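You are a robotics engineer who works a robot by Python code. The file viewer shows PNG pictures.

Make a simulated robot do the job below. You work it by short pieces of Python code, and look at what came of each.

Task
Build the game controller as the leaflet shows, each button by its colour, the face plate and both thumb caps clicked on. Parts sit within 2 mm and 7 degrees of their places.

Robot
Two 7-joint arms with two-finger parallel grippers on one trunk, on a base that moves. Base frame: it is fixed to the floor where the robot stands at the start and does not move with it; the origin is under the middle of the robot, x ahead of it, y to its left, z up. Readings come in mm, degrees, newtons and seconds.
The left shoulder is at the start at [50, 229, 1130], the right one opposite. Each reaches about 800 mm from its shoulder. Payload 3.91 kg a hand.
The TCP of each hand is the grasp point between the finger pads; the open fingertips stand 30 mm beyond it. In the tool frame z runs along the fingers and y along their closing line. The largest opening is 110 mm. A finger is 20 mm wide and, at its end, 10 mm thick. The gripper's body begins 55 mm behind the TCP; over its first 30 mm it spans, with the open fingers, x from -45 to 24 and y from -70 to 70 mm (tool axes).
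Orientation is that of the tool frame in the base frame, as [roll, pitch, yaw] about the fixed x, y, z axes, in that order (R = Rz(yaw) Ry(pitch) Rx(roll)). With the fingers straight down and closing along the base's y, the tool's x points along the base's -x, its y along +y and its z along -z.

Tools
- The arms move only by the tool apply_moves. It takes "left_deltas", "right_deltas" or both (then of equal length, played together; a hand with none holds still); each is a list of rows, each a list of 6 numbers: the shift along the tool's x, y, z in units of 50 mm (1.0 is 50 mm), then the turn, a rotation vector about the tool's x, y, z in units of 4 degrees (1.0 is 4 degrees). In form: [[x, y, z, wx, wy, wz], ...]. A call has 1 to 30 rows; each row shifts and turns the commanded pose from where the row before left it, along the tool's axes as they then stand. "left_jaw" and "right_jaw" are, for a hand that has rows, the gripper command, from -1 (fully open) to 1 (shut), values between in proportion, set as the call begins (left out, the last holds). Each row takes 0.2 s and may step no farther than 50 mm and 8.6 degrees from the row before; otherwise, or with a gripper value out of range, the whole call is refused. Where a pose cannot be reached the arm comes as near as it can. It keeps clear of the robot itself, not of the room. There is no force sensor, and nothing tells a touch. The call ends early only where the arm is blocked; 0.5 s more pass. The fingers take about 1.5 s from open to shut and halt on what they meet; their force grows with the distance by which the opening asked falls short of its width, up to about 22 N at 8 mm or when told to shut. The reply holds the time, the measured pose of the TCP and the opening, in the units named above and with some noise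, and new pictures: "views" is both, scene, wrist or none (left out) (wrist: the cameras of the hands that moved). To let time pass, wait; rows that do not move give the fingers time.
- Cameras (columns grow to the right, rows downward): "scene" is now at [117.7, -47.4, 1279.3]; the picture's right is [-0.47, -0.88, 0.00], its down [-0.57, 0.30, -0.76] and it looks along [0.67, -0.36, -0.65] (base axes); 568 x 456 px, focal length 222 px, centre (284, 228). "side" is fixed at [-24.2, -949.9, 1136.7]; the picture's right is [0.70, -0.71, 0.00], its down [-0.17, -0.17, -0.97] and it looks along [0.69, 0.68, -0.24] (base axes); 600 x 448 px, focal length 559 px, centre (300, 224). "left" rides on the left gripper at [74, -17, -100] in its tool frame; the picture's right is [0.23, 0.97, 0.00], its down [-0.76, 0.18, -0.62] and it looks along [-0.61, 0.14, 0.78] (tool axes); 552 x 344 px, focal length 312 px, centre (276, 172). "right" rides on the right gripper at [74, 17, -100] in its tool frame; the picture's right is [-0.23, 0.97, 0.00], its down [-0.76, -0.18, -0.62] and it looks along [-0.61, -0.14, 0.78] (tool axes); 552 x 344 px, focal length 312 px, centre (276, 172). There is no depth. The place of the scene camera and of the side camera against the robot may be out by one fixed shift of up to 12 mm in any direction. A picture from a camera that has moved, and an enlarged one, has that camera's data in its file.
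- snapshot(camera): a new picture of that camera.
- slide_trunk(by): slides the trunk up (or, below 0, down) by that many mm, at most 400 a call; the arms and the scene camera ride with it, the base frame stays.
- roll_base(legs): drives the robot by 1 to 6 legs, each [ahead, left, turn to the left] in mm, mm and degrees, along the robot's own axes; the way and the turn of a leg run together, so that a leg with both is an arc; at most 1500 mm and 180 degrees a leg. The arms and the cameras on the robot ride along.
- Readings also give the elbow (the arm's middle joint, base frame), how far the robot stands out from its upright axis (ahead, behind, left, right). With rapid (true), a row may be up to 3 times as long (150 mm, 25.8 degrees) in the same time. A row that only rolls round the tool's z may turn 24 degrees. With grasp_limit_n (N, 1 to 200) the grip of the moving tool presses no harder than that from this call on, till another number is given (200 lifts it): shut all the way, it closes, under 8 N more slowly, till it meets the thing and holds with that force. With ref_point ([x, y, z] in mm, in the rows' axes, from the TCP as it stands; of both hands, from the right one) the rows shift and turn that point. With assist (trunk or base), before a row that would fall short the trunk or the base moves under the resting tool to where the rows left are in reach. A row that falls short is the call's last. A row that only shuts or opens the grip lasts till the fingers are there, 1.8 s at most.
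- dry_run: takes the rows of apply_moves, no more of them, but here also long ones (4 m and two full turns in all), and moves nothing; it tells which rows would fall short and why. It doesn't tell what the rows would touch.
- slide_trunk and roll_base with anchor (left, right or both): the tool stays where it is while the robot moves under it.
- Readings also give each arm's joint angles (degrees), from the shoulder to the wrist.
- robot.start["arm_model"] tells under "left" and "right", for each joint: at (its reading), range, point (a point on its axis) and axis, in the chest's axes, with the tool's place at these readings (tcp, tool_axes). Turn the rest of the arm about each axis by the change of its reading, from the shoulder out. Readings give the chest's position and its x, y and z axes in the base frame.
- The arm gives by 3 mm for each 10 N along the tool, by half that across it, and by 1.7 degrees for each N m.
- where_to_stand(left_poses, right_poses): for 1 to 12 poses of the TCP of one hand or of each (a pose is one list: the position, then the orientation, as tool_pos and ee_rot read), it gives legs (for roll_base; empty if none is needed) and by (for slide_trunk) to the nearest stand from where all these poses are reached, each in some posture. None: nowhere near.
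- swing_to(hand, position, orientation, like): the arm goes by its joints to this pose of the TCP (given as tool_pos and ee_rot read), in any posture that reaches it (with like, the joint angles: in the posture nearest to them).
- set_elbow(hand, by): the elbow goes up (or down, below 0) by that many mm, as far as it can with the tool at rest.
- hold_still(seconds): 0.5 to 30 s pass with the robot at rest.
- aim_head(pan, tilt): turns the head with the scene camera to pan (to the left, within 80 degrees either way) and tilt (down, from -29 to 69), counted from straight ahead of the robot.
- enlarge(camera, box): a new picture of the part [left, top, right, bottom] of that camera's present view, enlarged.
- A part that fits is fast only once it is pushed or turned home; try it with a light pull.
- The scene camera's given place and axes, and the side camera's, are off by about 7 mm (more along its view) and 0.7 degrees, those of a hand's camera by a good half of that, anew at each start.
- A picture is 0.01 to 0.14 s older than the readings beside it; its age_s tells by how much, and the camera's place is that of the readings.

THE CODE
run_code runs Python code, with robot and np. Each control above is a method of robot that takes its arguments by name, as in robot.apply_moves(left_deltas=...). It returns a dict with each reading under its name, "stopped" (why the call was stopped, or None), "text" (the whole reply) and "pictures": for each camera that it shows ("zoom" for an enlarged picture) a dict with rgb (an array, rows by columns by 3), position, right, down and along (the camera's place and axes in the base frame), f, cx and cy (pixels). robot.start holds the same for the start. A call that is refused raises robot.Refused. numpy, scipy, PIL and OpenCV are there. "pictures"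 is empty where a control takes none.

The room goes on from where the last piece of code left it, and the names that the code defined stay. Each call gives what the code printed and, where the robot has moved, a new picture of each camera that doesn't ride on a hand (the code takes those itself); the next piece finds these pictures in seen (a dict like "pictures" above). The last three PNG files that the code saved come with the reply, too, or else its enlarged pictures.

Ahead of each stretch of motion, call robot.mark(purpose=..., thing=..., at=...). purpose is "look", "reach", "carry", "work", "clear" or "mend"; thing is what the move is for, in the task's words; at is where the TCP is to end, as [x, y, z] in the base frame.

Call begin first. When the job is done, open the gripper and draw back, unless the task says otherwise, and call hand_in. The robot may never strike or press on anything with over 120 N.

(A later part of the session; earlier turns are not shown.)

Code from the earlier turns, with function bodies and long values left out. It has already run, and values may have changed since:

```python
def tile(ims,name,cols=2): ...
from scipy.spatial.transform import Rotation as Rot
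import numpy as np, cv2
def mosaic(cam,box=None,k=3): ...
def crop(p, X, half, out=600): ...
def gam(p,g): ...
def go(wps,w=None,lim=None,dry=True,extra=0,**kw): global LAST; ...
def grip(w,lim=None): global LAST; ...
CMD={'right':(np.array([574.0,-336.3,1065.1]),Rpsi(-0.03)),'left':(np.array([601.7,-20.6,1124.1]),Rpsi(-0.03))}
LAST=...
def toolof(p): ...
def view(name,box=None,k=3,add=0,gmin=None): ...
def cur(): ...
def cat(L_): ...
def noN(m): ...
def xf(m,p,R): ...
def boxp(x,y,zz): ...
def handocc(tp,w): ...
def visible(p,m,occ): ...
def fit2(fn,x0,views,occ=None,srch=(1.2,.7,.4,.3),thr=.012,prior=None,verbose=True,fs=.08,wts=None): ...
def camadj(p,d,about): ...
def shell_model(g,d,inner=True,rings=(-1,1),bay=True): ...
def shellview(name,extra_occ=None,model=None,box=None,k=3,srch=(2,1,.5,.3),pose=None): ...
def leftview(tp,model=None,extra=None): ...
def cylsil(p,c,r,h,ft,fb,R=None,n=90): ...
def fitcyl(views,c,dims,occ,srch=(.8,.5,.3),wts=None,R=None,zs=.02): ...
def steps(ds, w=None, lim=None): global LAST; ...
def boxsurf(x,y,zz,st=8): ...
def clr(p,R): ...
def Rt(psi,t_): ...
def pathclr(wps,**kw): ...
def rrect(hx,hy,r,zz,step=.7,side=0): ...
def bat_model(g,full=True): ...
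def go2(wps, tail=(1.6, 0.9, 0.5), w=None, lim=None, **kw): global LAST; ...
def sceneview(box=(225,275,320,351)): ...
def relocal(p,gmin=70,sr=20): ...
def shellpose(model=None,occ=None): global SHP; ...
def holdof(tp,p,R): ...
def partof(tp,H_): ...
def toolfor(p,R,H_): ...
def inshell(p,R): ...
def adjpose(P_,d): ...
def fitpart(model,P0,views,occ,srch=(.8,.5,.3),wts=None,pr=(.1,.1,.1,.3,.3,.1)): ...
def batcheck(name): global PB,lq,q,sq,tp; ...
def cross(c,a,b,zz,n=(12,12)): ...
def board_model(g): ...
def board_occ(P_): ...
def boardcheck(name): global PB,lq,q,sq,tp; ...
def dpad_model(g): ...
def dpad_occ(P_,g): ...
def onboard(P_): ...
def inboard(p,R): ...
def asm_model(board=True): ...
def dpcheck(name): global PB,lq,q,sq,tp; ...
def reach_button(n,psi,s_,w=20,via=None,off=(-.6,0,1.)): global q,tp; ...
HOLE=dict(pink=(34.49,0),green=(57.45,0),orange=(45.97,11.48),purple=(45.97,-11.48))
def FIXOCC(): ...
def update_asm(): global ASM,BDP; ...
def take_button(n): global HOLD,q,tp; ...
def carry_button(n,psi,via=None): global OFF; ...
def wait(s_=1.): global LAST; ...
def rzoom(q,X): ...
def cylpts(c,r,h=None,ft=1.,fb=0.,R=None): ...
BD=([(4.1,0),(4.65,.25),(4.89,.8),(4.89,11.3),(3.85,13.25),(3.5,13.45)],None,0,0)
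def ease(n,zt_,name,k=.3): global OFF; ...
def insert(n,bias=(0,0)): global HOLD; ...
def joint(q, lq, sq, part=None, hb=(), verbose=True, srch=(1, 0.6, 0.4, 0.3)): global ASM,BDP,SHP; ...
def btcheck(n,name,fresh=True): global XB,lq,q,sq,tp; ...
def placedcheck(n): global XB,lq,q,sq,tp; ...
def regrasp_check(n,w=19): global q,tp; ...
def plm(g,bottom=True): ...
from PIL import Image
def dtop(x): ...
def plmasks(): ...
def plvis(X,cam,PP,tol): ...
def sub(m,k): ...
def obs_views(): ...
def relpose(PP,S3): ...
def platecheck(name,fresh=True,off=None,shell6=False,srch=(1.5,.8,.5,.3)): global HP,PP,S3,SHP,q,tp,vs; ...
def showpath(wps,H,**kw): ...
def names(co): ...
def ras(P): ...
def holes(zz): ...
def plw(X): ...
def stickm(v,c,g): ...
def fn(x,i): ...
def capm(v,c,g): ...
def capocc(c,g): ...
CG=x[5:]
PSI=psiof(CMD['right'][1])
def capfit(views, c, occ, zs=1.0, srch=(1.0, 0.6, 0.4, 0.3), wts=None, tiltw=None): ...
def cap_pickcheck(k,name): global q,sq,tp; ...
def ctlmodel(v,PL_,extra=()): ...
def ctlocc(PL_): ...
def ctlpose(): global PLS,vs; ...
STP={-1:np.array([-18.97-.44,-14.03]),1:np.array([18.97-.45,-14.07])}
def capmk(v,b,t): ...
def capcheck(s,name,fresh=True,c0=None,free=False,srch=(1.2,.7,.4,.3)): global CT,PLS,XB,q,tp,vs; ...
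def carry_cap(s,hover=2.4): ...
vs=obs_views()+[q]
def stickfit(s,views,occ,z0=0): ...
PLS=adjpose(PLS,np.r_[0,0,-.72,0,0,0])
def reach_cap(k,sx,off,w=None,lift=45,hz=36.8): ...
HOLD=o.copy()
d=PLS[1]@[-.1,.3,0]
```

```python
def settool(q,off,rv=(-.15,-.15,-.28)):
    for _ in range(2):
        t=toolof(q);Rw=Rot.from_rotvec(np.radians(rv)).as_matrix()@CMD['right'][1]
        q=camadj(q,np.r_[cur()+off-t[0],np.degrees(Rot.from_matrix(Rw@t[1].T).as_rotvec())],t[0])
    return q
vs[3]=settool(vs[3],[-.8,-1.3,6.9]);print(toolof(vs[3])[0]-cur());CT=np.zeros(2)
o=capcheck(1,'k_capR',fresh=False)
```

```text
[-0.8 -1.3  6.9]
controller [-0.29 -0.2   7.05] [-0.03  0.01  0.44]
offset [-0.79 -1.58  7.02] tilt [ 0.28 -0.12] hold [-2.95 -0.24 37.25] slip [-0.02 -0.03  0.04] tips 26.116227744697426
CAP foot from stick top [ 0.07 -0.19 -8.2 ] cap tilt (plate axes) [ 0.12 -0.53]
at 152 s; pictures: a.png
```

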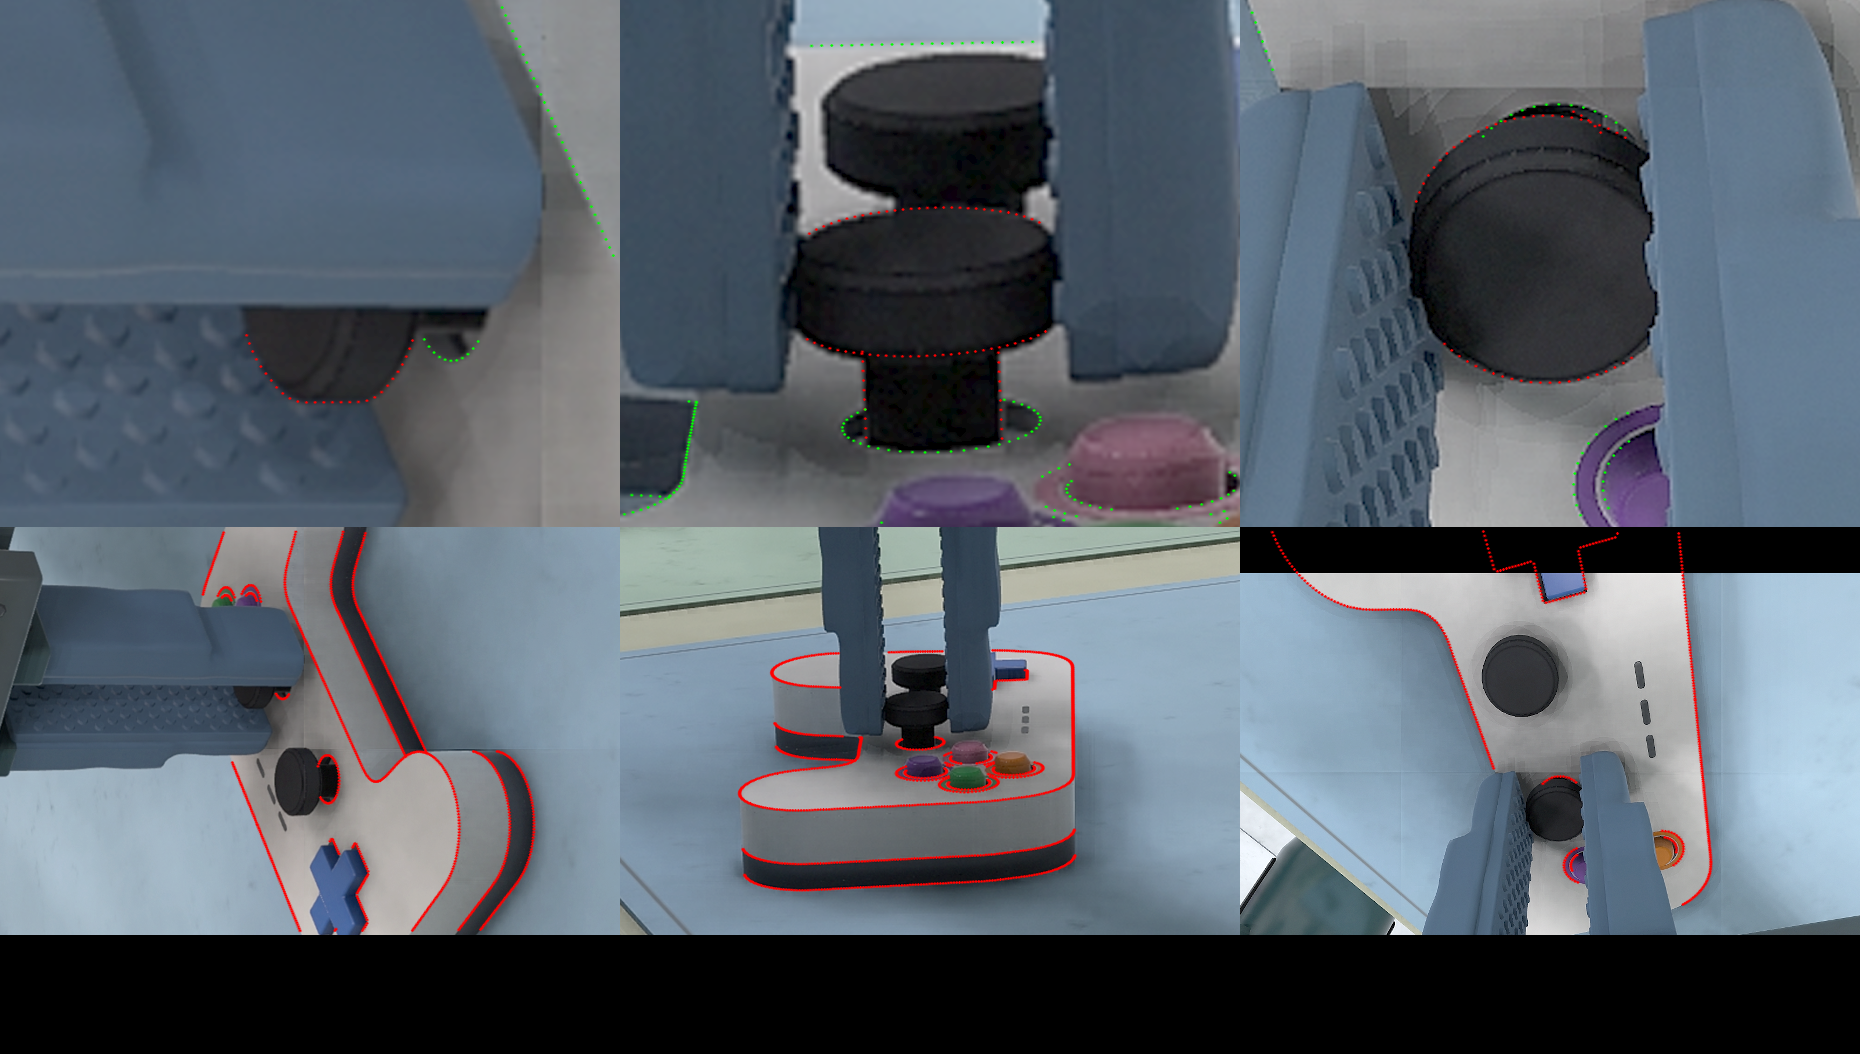

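```python
robot.mark(purpose='work',thing='right thumb cap (light pull to check the click)',at=list(cur()+[0,0,6.9]))
PLS0=PLS
steps([(0,0,2.4),(0,0,2.1),(0,0,1.5),(0,0,.9)])
q=view('l_capR');vs=obs_views()+[q];tp=toolof(q);e=PLS[1].T@(tp[0]+tp[1]@HOLD-plw([*STP[1],20.]));print('cap by hand',e)
ms=[ctlmodel(v,PLS0) for v in vs[:3]]
x=fit2(lambda x,i:(vs[i],xf(ms[i],*adjpose(PLS0,x))),np.zeros(6),vs[:3],occ=handocc(tp,17)+ctlocc(PLS0),srch=(2.2,1.5,.8,.4),prior=lambda x:x*.05)
PLS=adjpose(PLS0,x);o=capcheck(1,'l_capR',fresh=False)
```

```text
right read [ 593.2 -134.7  860.6] [-180.0, 0.1, 49.6] w 16.5 | read-cmd [-0.95 -1.7   1.04] [-0.08  0.06 -0.23] | q [77.7, 47.5, -92.9, 126.3, -103.8, 85.5, 30.0] elb [520.0, -425.2, 1077.5] chest z 1128.3 t 153.1 stopped None
loc: n 50 med 0.059 inl 0.78 sd [0.26 0.11 0.1  0.03 0.07 0.02]
vis tool [ 593.07 -134.68  862.05] psi -130.37 tilt [ 0.15 -0.23] | vis-cmd [-1.08 -1.68  2.49] [-0.23 -0.15 -0.2 ] | vis-read [-0.13  0.02  1.45] [-0.15 -0.22  0.03]
loc: n 201 med 0.054 inl 0.85 sd [0.11 0.12 0.09 0.01 0.01 0.01]
loc: n 219 med 0.041 inl 0.87 sd [0.04 0.03 0.06 0.   0.   0.  ]
cap by hand [ 0.4  -0.34 -5.77]
fit2 [-0.19 -0.06  1.75 -0.1   0.06 -0.  ] sd [0.01 0.01 0.01 0.01 0.01 0.01] [(719, 0.037, 0.94), (1332, 0.044, 0.91), (1259, 0.055, 0.81)]
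controller [-0.13 -0.31  8.8 ] [-0.   -0.1   0.44]
offset [-0.89 -1.68  2.89] tilt [ 0.13 -0.08] hold [-2.94 -0.2  37.21] slip [-0.02  0.01 -0.  ] tips 28.89366338997229
CAP foot from stick top [ 0.11 -0.13 -7.15] cap tilt (plate axes) [ 0.24 -0.59]
at 153 s; pictures: scene, side, a.png
```

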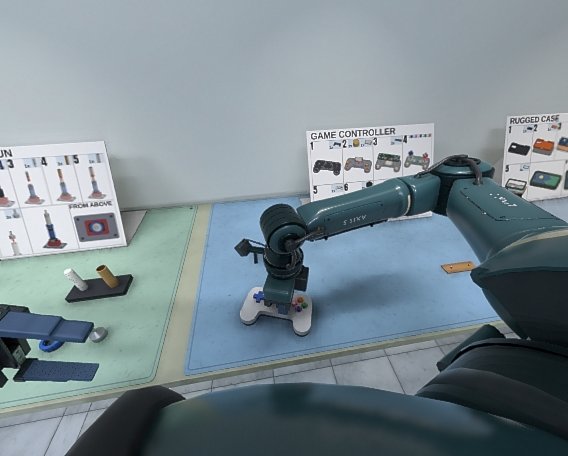

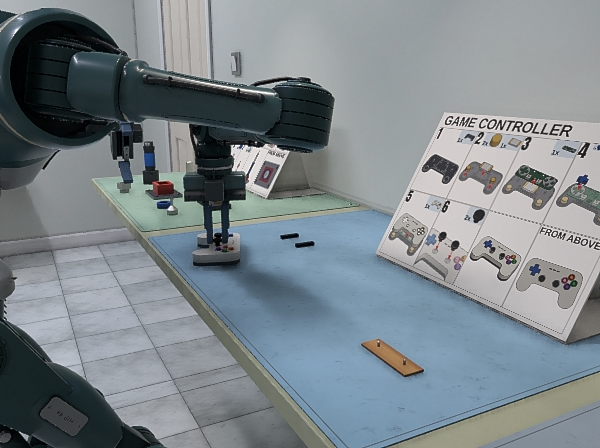

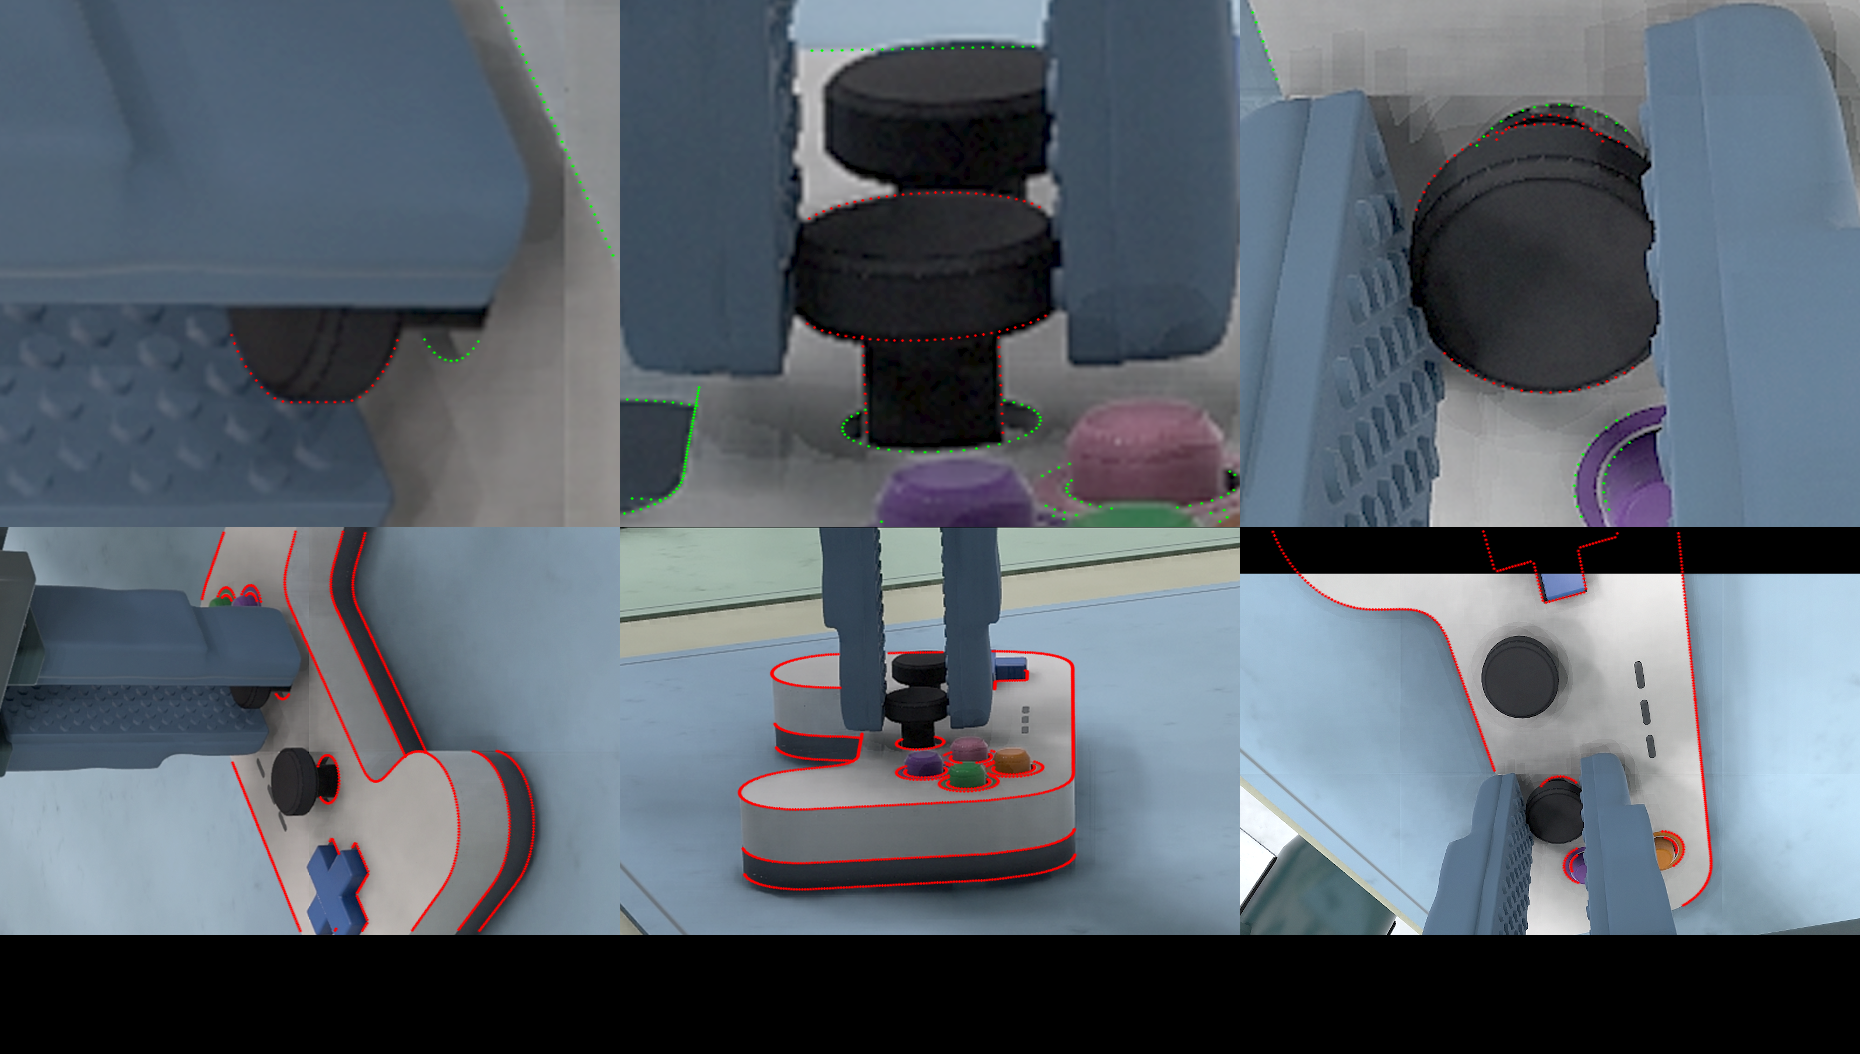

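```python
robot.mark(purpose='carry',thing='game controller (set back down)',at=list(cur()+[0,0,-3.1]))
steps([(0,0,-1.2),(0,0,-1.1),(0,0,-.8)])
end=np.array([545,-285,985.])
robot.mark(purpose='clear',thing='game controller',at=list(end))
grip(32)
wps=[(cur()+[0,0,75],None),(end,PSI)];pc=pathclr(wps,blend=40);print(pc);assert min(c for c,_ in pc)>15
go(wps,w=110,blend=40,acc=11)
PLS=adjpose(PLS,np.r_[0,0,-1.72,0,0,0]);CAPOCC=capocc(np.array([*STP[-1],11.83]),CG)+capocc(np.array([*STP[1],11.83]),CG)
ms=ctlpose()
tile([gam(crop(v,plw([0,-12,12]),(88,56),930)['rgb'],.8) for v in vs],'a.png',2)
print(LAST['text'][:900])
```

```text
right read [ 594.  -134.3  857.5] [179.9, 0.0, 49.6] w 16.5 | read-cmd [-0.15 -1.3   1.04] [-0.06 -0.08 -0.23] | q [77.4, 47.5, -93.1, 126.2, -104.3, 85.2, 29.9] elb [521.3, -424.6, 1076.6] chest z 1128.4 t 154.0 stopped None
right read [ 594.  -134.4  857.5] [179.9, 0.0, 49.5] w 31.8 | read-cmd [-0.15 -1.4   1.04] [-0.06 -0.08 -0.33] | q [77.4, 47.5, -93.1, 126.2, -104.3, 85.2, 29.9] elb [521.3, -424.6, 1076.6] chest z 1128.4 t 154.5 stopped None
[(254, 30), (263, 51), (277, 83), (276, 109), (269, 122), (269, 135), (272, 144), (274, 150), (275, 151)]
10 rows right read [ 541.8 -286.7  986.4] [180.0, -0.3, 49.6] w 110.2 | read-cmd [-3.2 -1.7  1.4] [ 0.23 -0.19 -0.23] | q [89.9, 84.3, -78.7, 137.7, -81.6, 97.4, 4.2] elb [351.5, -514.5, 1134.1] chest z 1130.2 t 156.9 stopped None
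loc: n 283 med 0.050 inl 0.87 sd [0.09 0.09 0.08 0.01 0.01 0.  ]
loc: n 247 med 0.039 inl 0.89 sd [0.04 0.03 0.05 0.   0.   0.  ]
fit2 [ 0.18 -0.28  0.01  0.07 -0.08 -0.02] sd [0.01 0.01 0.01 0.01 0.01 0.01] [(1559, 0.04, 0.92), (1564, 0.032, 0.99), (1354, 0.035, 0.95)]
[ 614.27 -132.09    7.09] (array([-0.03,  0.  ,  7.09]), array([ 0.01, -0.  ,  0.43]))
time_s: 156.9
left_tool_pos: [588.5, 174.6, 976.9]
left_ee_rot: [-114.8, -0.3, 157.5]
left_gripper_width: 109.9
left_joint angles: [48.8, 64.8, -54.2, 113.3, -43.3, 73.7, -167.2]
left_elbow: [420.3, 525.4, 1043.3]
right_tool_pos: [541.8, -286.7, 986.4]
right_ee_rot: [180.0, -0.3, 49.6]
right_gripper_width: 110.2
right_joint angles: [89.9, 84.3, -78.7, 137.7, -81.6, 97.4, 4.2]
right_elbow: [351.5, -514.5, 1134.1]
right joints allow a turn about the tool's z of: [160.0, -170.0]
trunk travel left (down, up): [-350.0, 153.0]
robot x, y, heading: [247.2, 19.4, -0.0]
stands out: [455.0, 295.0, 573.0, 598.0]
chest position: [251.5, 20.3, 1130.2]
chest axes: [[1.0, -0.0014, 0.0001], [0.0014, 1.0, 0.0], [-0.0001, 0.0, 1.0]]
head pan, tilt: [-28.2, 40.2]
at 157 s; pictures: scene, side, a.png
```

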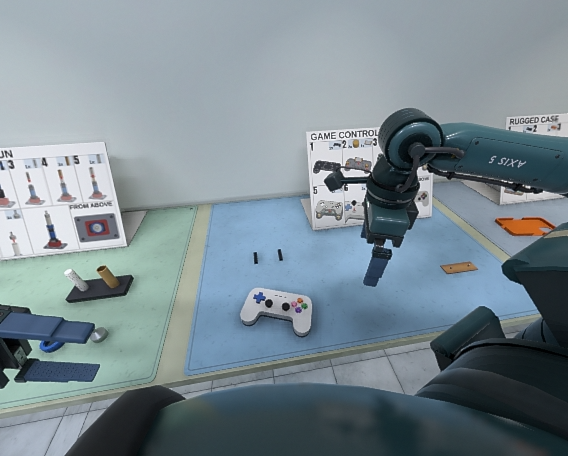

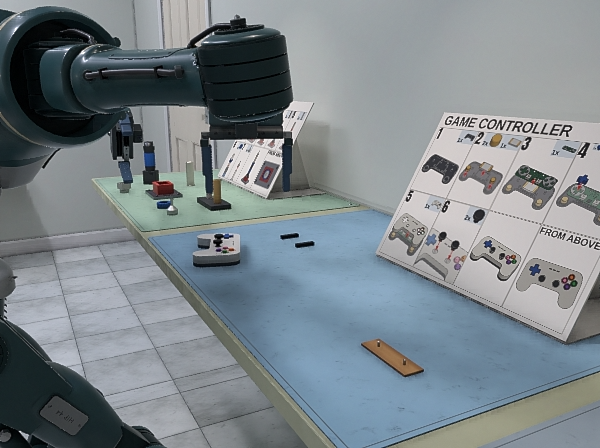

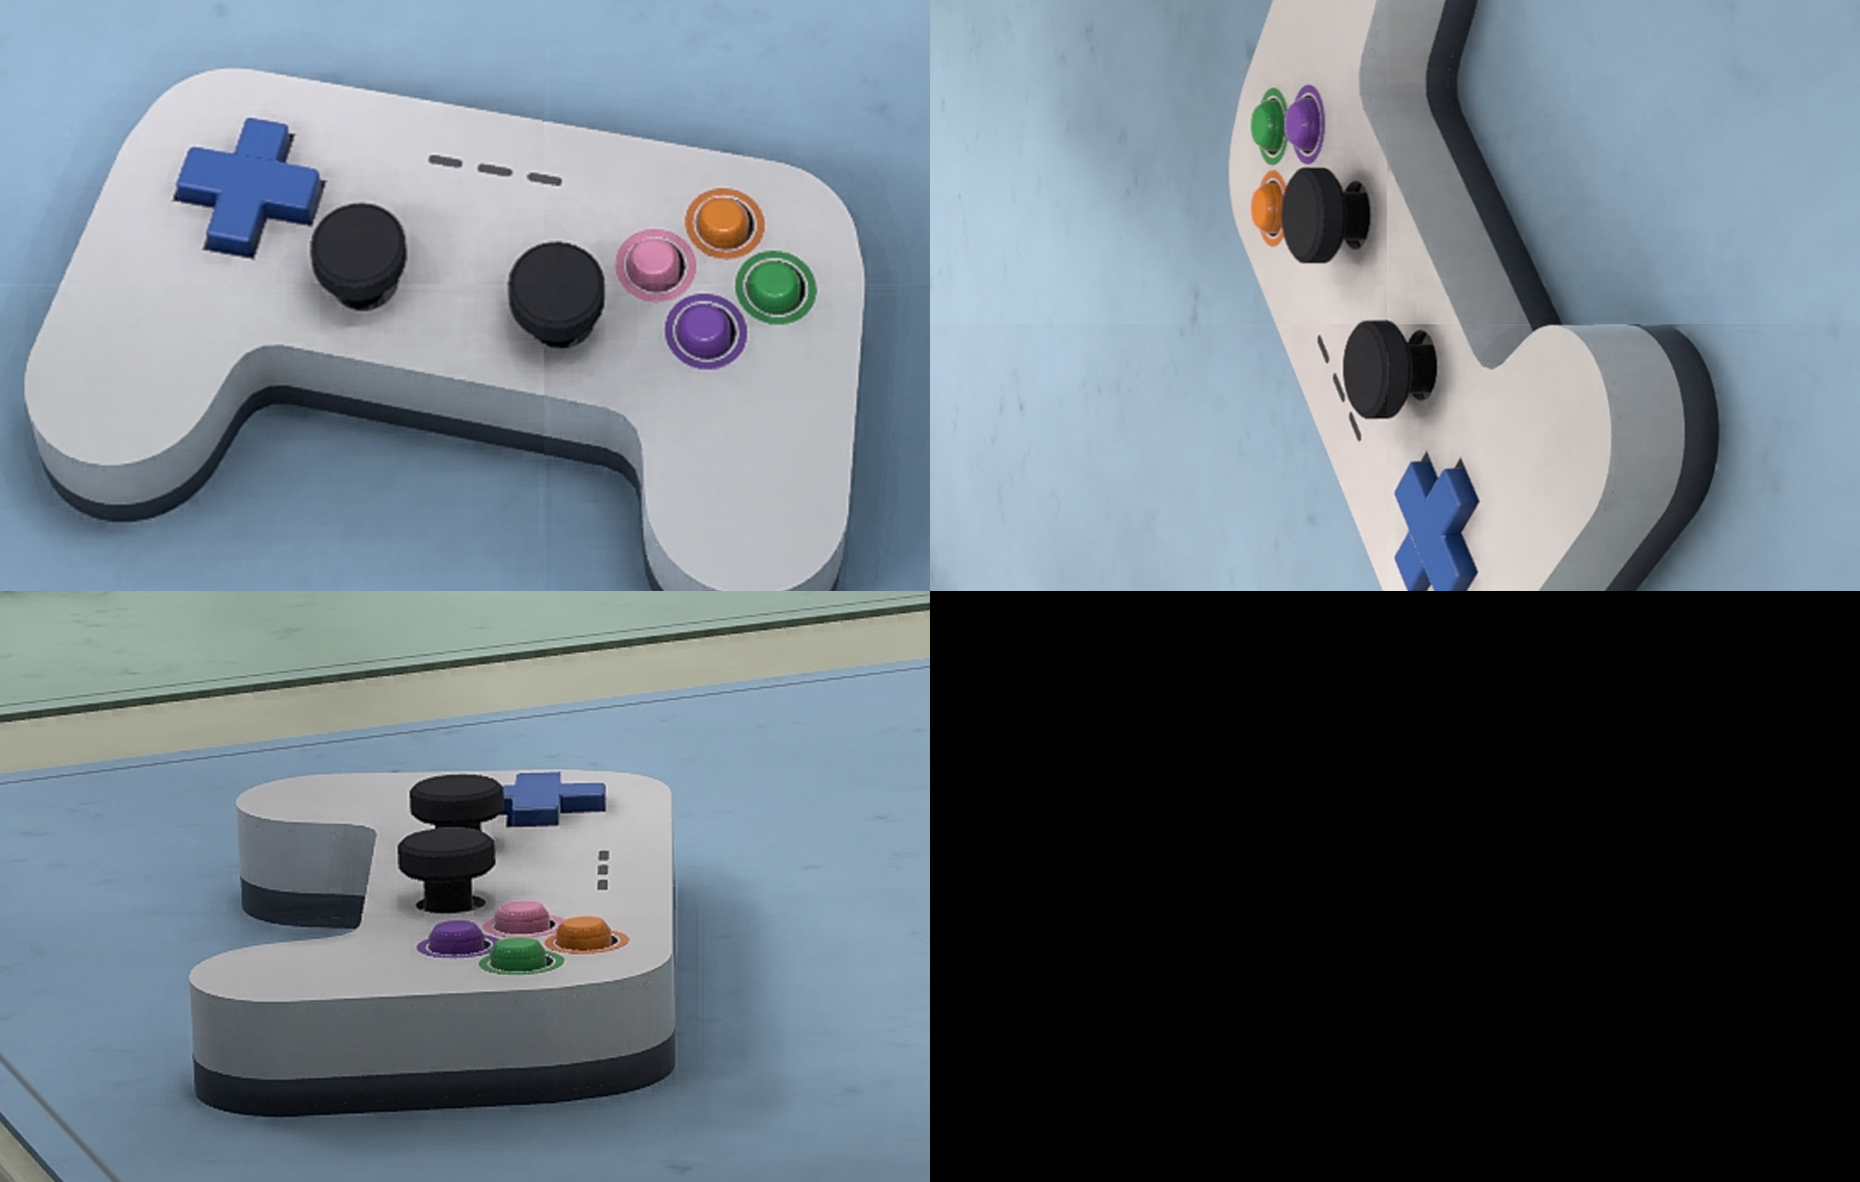

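```python
co=lambda P:np.asarray(P)@PLS[1].T+PLS[0]
for s in(-1,1):
    c=plw([*STP[s],11.83]);oth=[co(P) for P in capocc(np.array([*STP[-s],11.83]),CG)]
    keep=[plvis(capmk(v,c,[0,0])[0],v['position'],PLS,-.3) for v in vs]
    x=fit2(lambda x,i:(vs[i],sub(capmk(vs[i],c+x[:3],x[3:]),keep[i])),np.zeros(5),vs,occ=oth+capocc(c,CG),srch=(.8,.5,.3),prior=lambda x:x[3:]*.1,verbose=False)
    print('cap',s,'from nominal',PLS[1].T@(c+x[:3]-plw([s*18.97,-13.89,11.8])),'tilt',x[3:])
body=co(boxp((-64,64),(-25,22),(2,14.3)))
for n in HOLE:
    c=plw([*HOLE[n],11.8-7.09]);oth=[co(cylpts(np.array([HOLE[m][0]-.6,HOLE[m][1],14.]),4.9,4.2,0,0)) for m in HOLE if m!=n]+[co(P) for P in CAPOCC]+[body]
    x=fit2(lambda x,i:(vs[i],cylsil(vs[i],c+x,*BD)),PLS[1]@[-.5,0,0],vs,occ=oth,srch=(.6,.4,.3),verbose=False);print(n,PLS[1].T@x)
def dt2(x):return xf(noN(cross([0,0],13.3,4.43,24.73-7.09+x[3])),plw([-45.97+x[0],x[1],0]),PLS[1]@Rot.from_euler('z',x[2],degrees=True).as_matrix())
print('dpad',fit2(lambda x,i:(vs[i],dt2(x)),np.zeros(4),vs,occ=[co(P) for P in CAPOCC],srch=(.7,.4,.3),verbose=False))
a=mosaic('side',[150,190,450,414],4);b=mosaic('scene',[190,200,500,380],4)
Image.fromarray(a['rgb']).save('a.png');Image.fromarray(b['rgb']).save('b.png')
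```

```text
cap -1 from nominal [-0.74  0.11 -0.03] tilt [ 0.43 -0.07]
cap 1 from nominal [-0.87 -0.47  0.  ] tilt [ 0.85 -0.56]
pink [-0.55 -0.35 -0.25]
green [-0.41 -0.5  -0.22]
orange [-0.44 -0.46 -0.21]
purple [-0.38 -0.4  -0.06]
dpad [-0.31  0.87  0.3  -0.11]
at 157 s; pictures: a.png, b.png
```

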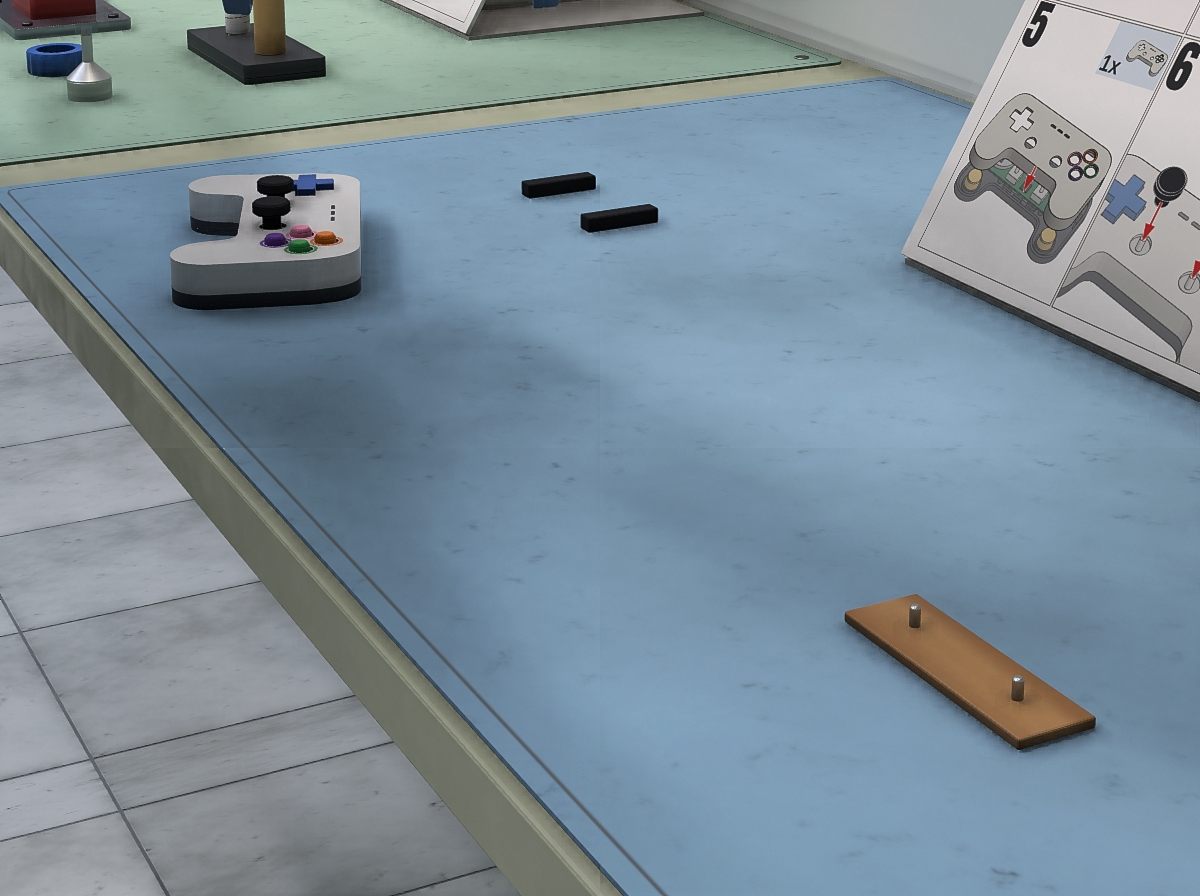

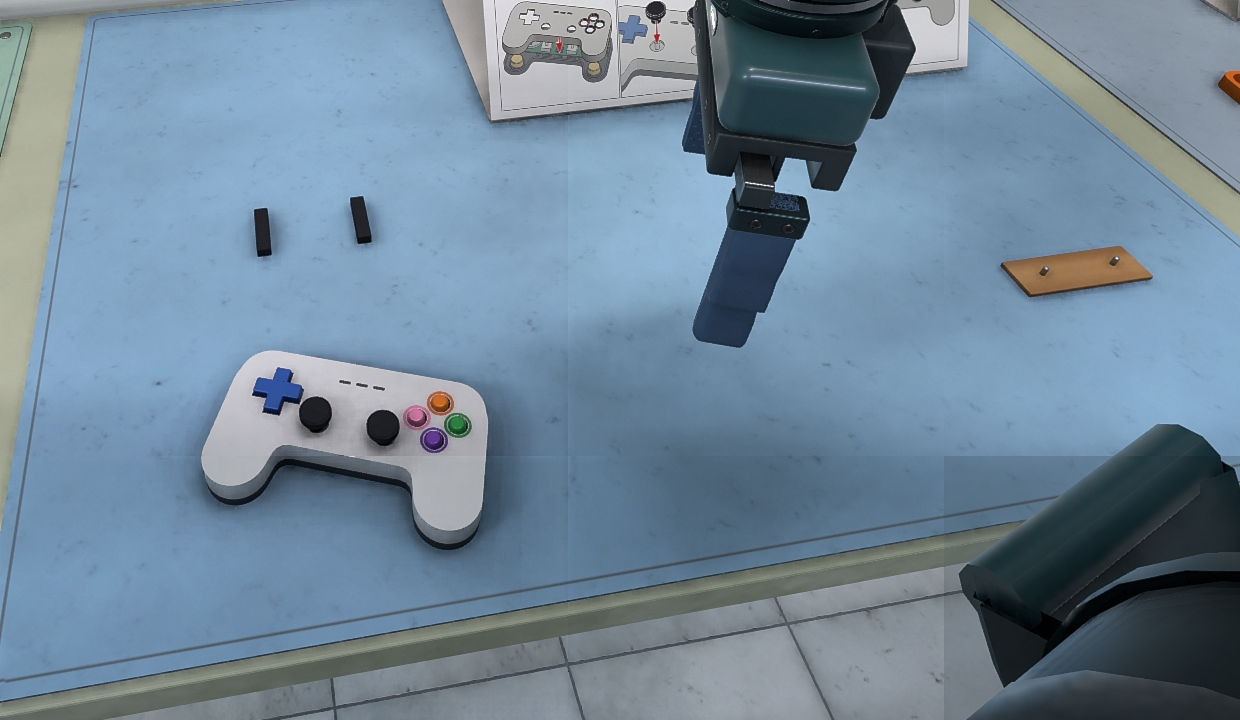

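Request:
hand_in()

```text
Handed in.
```

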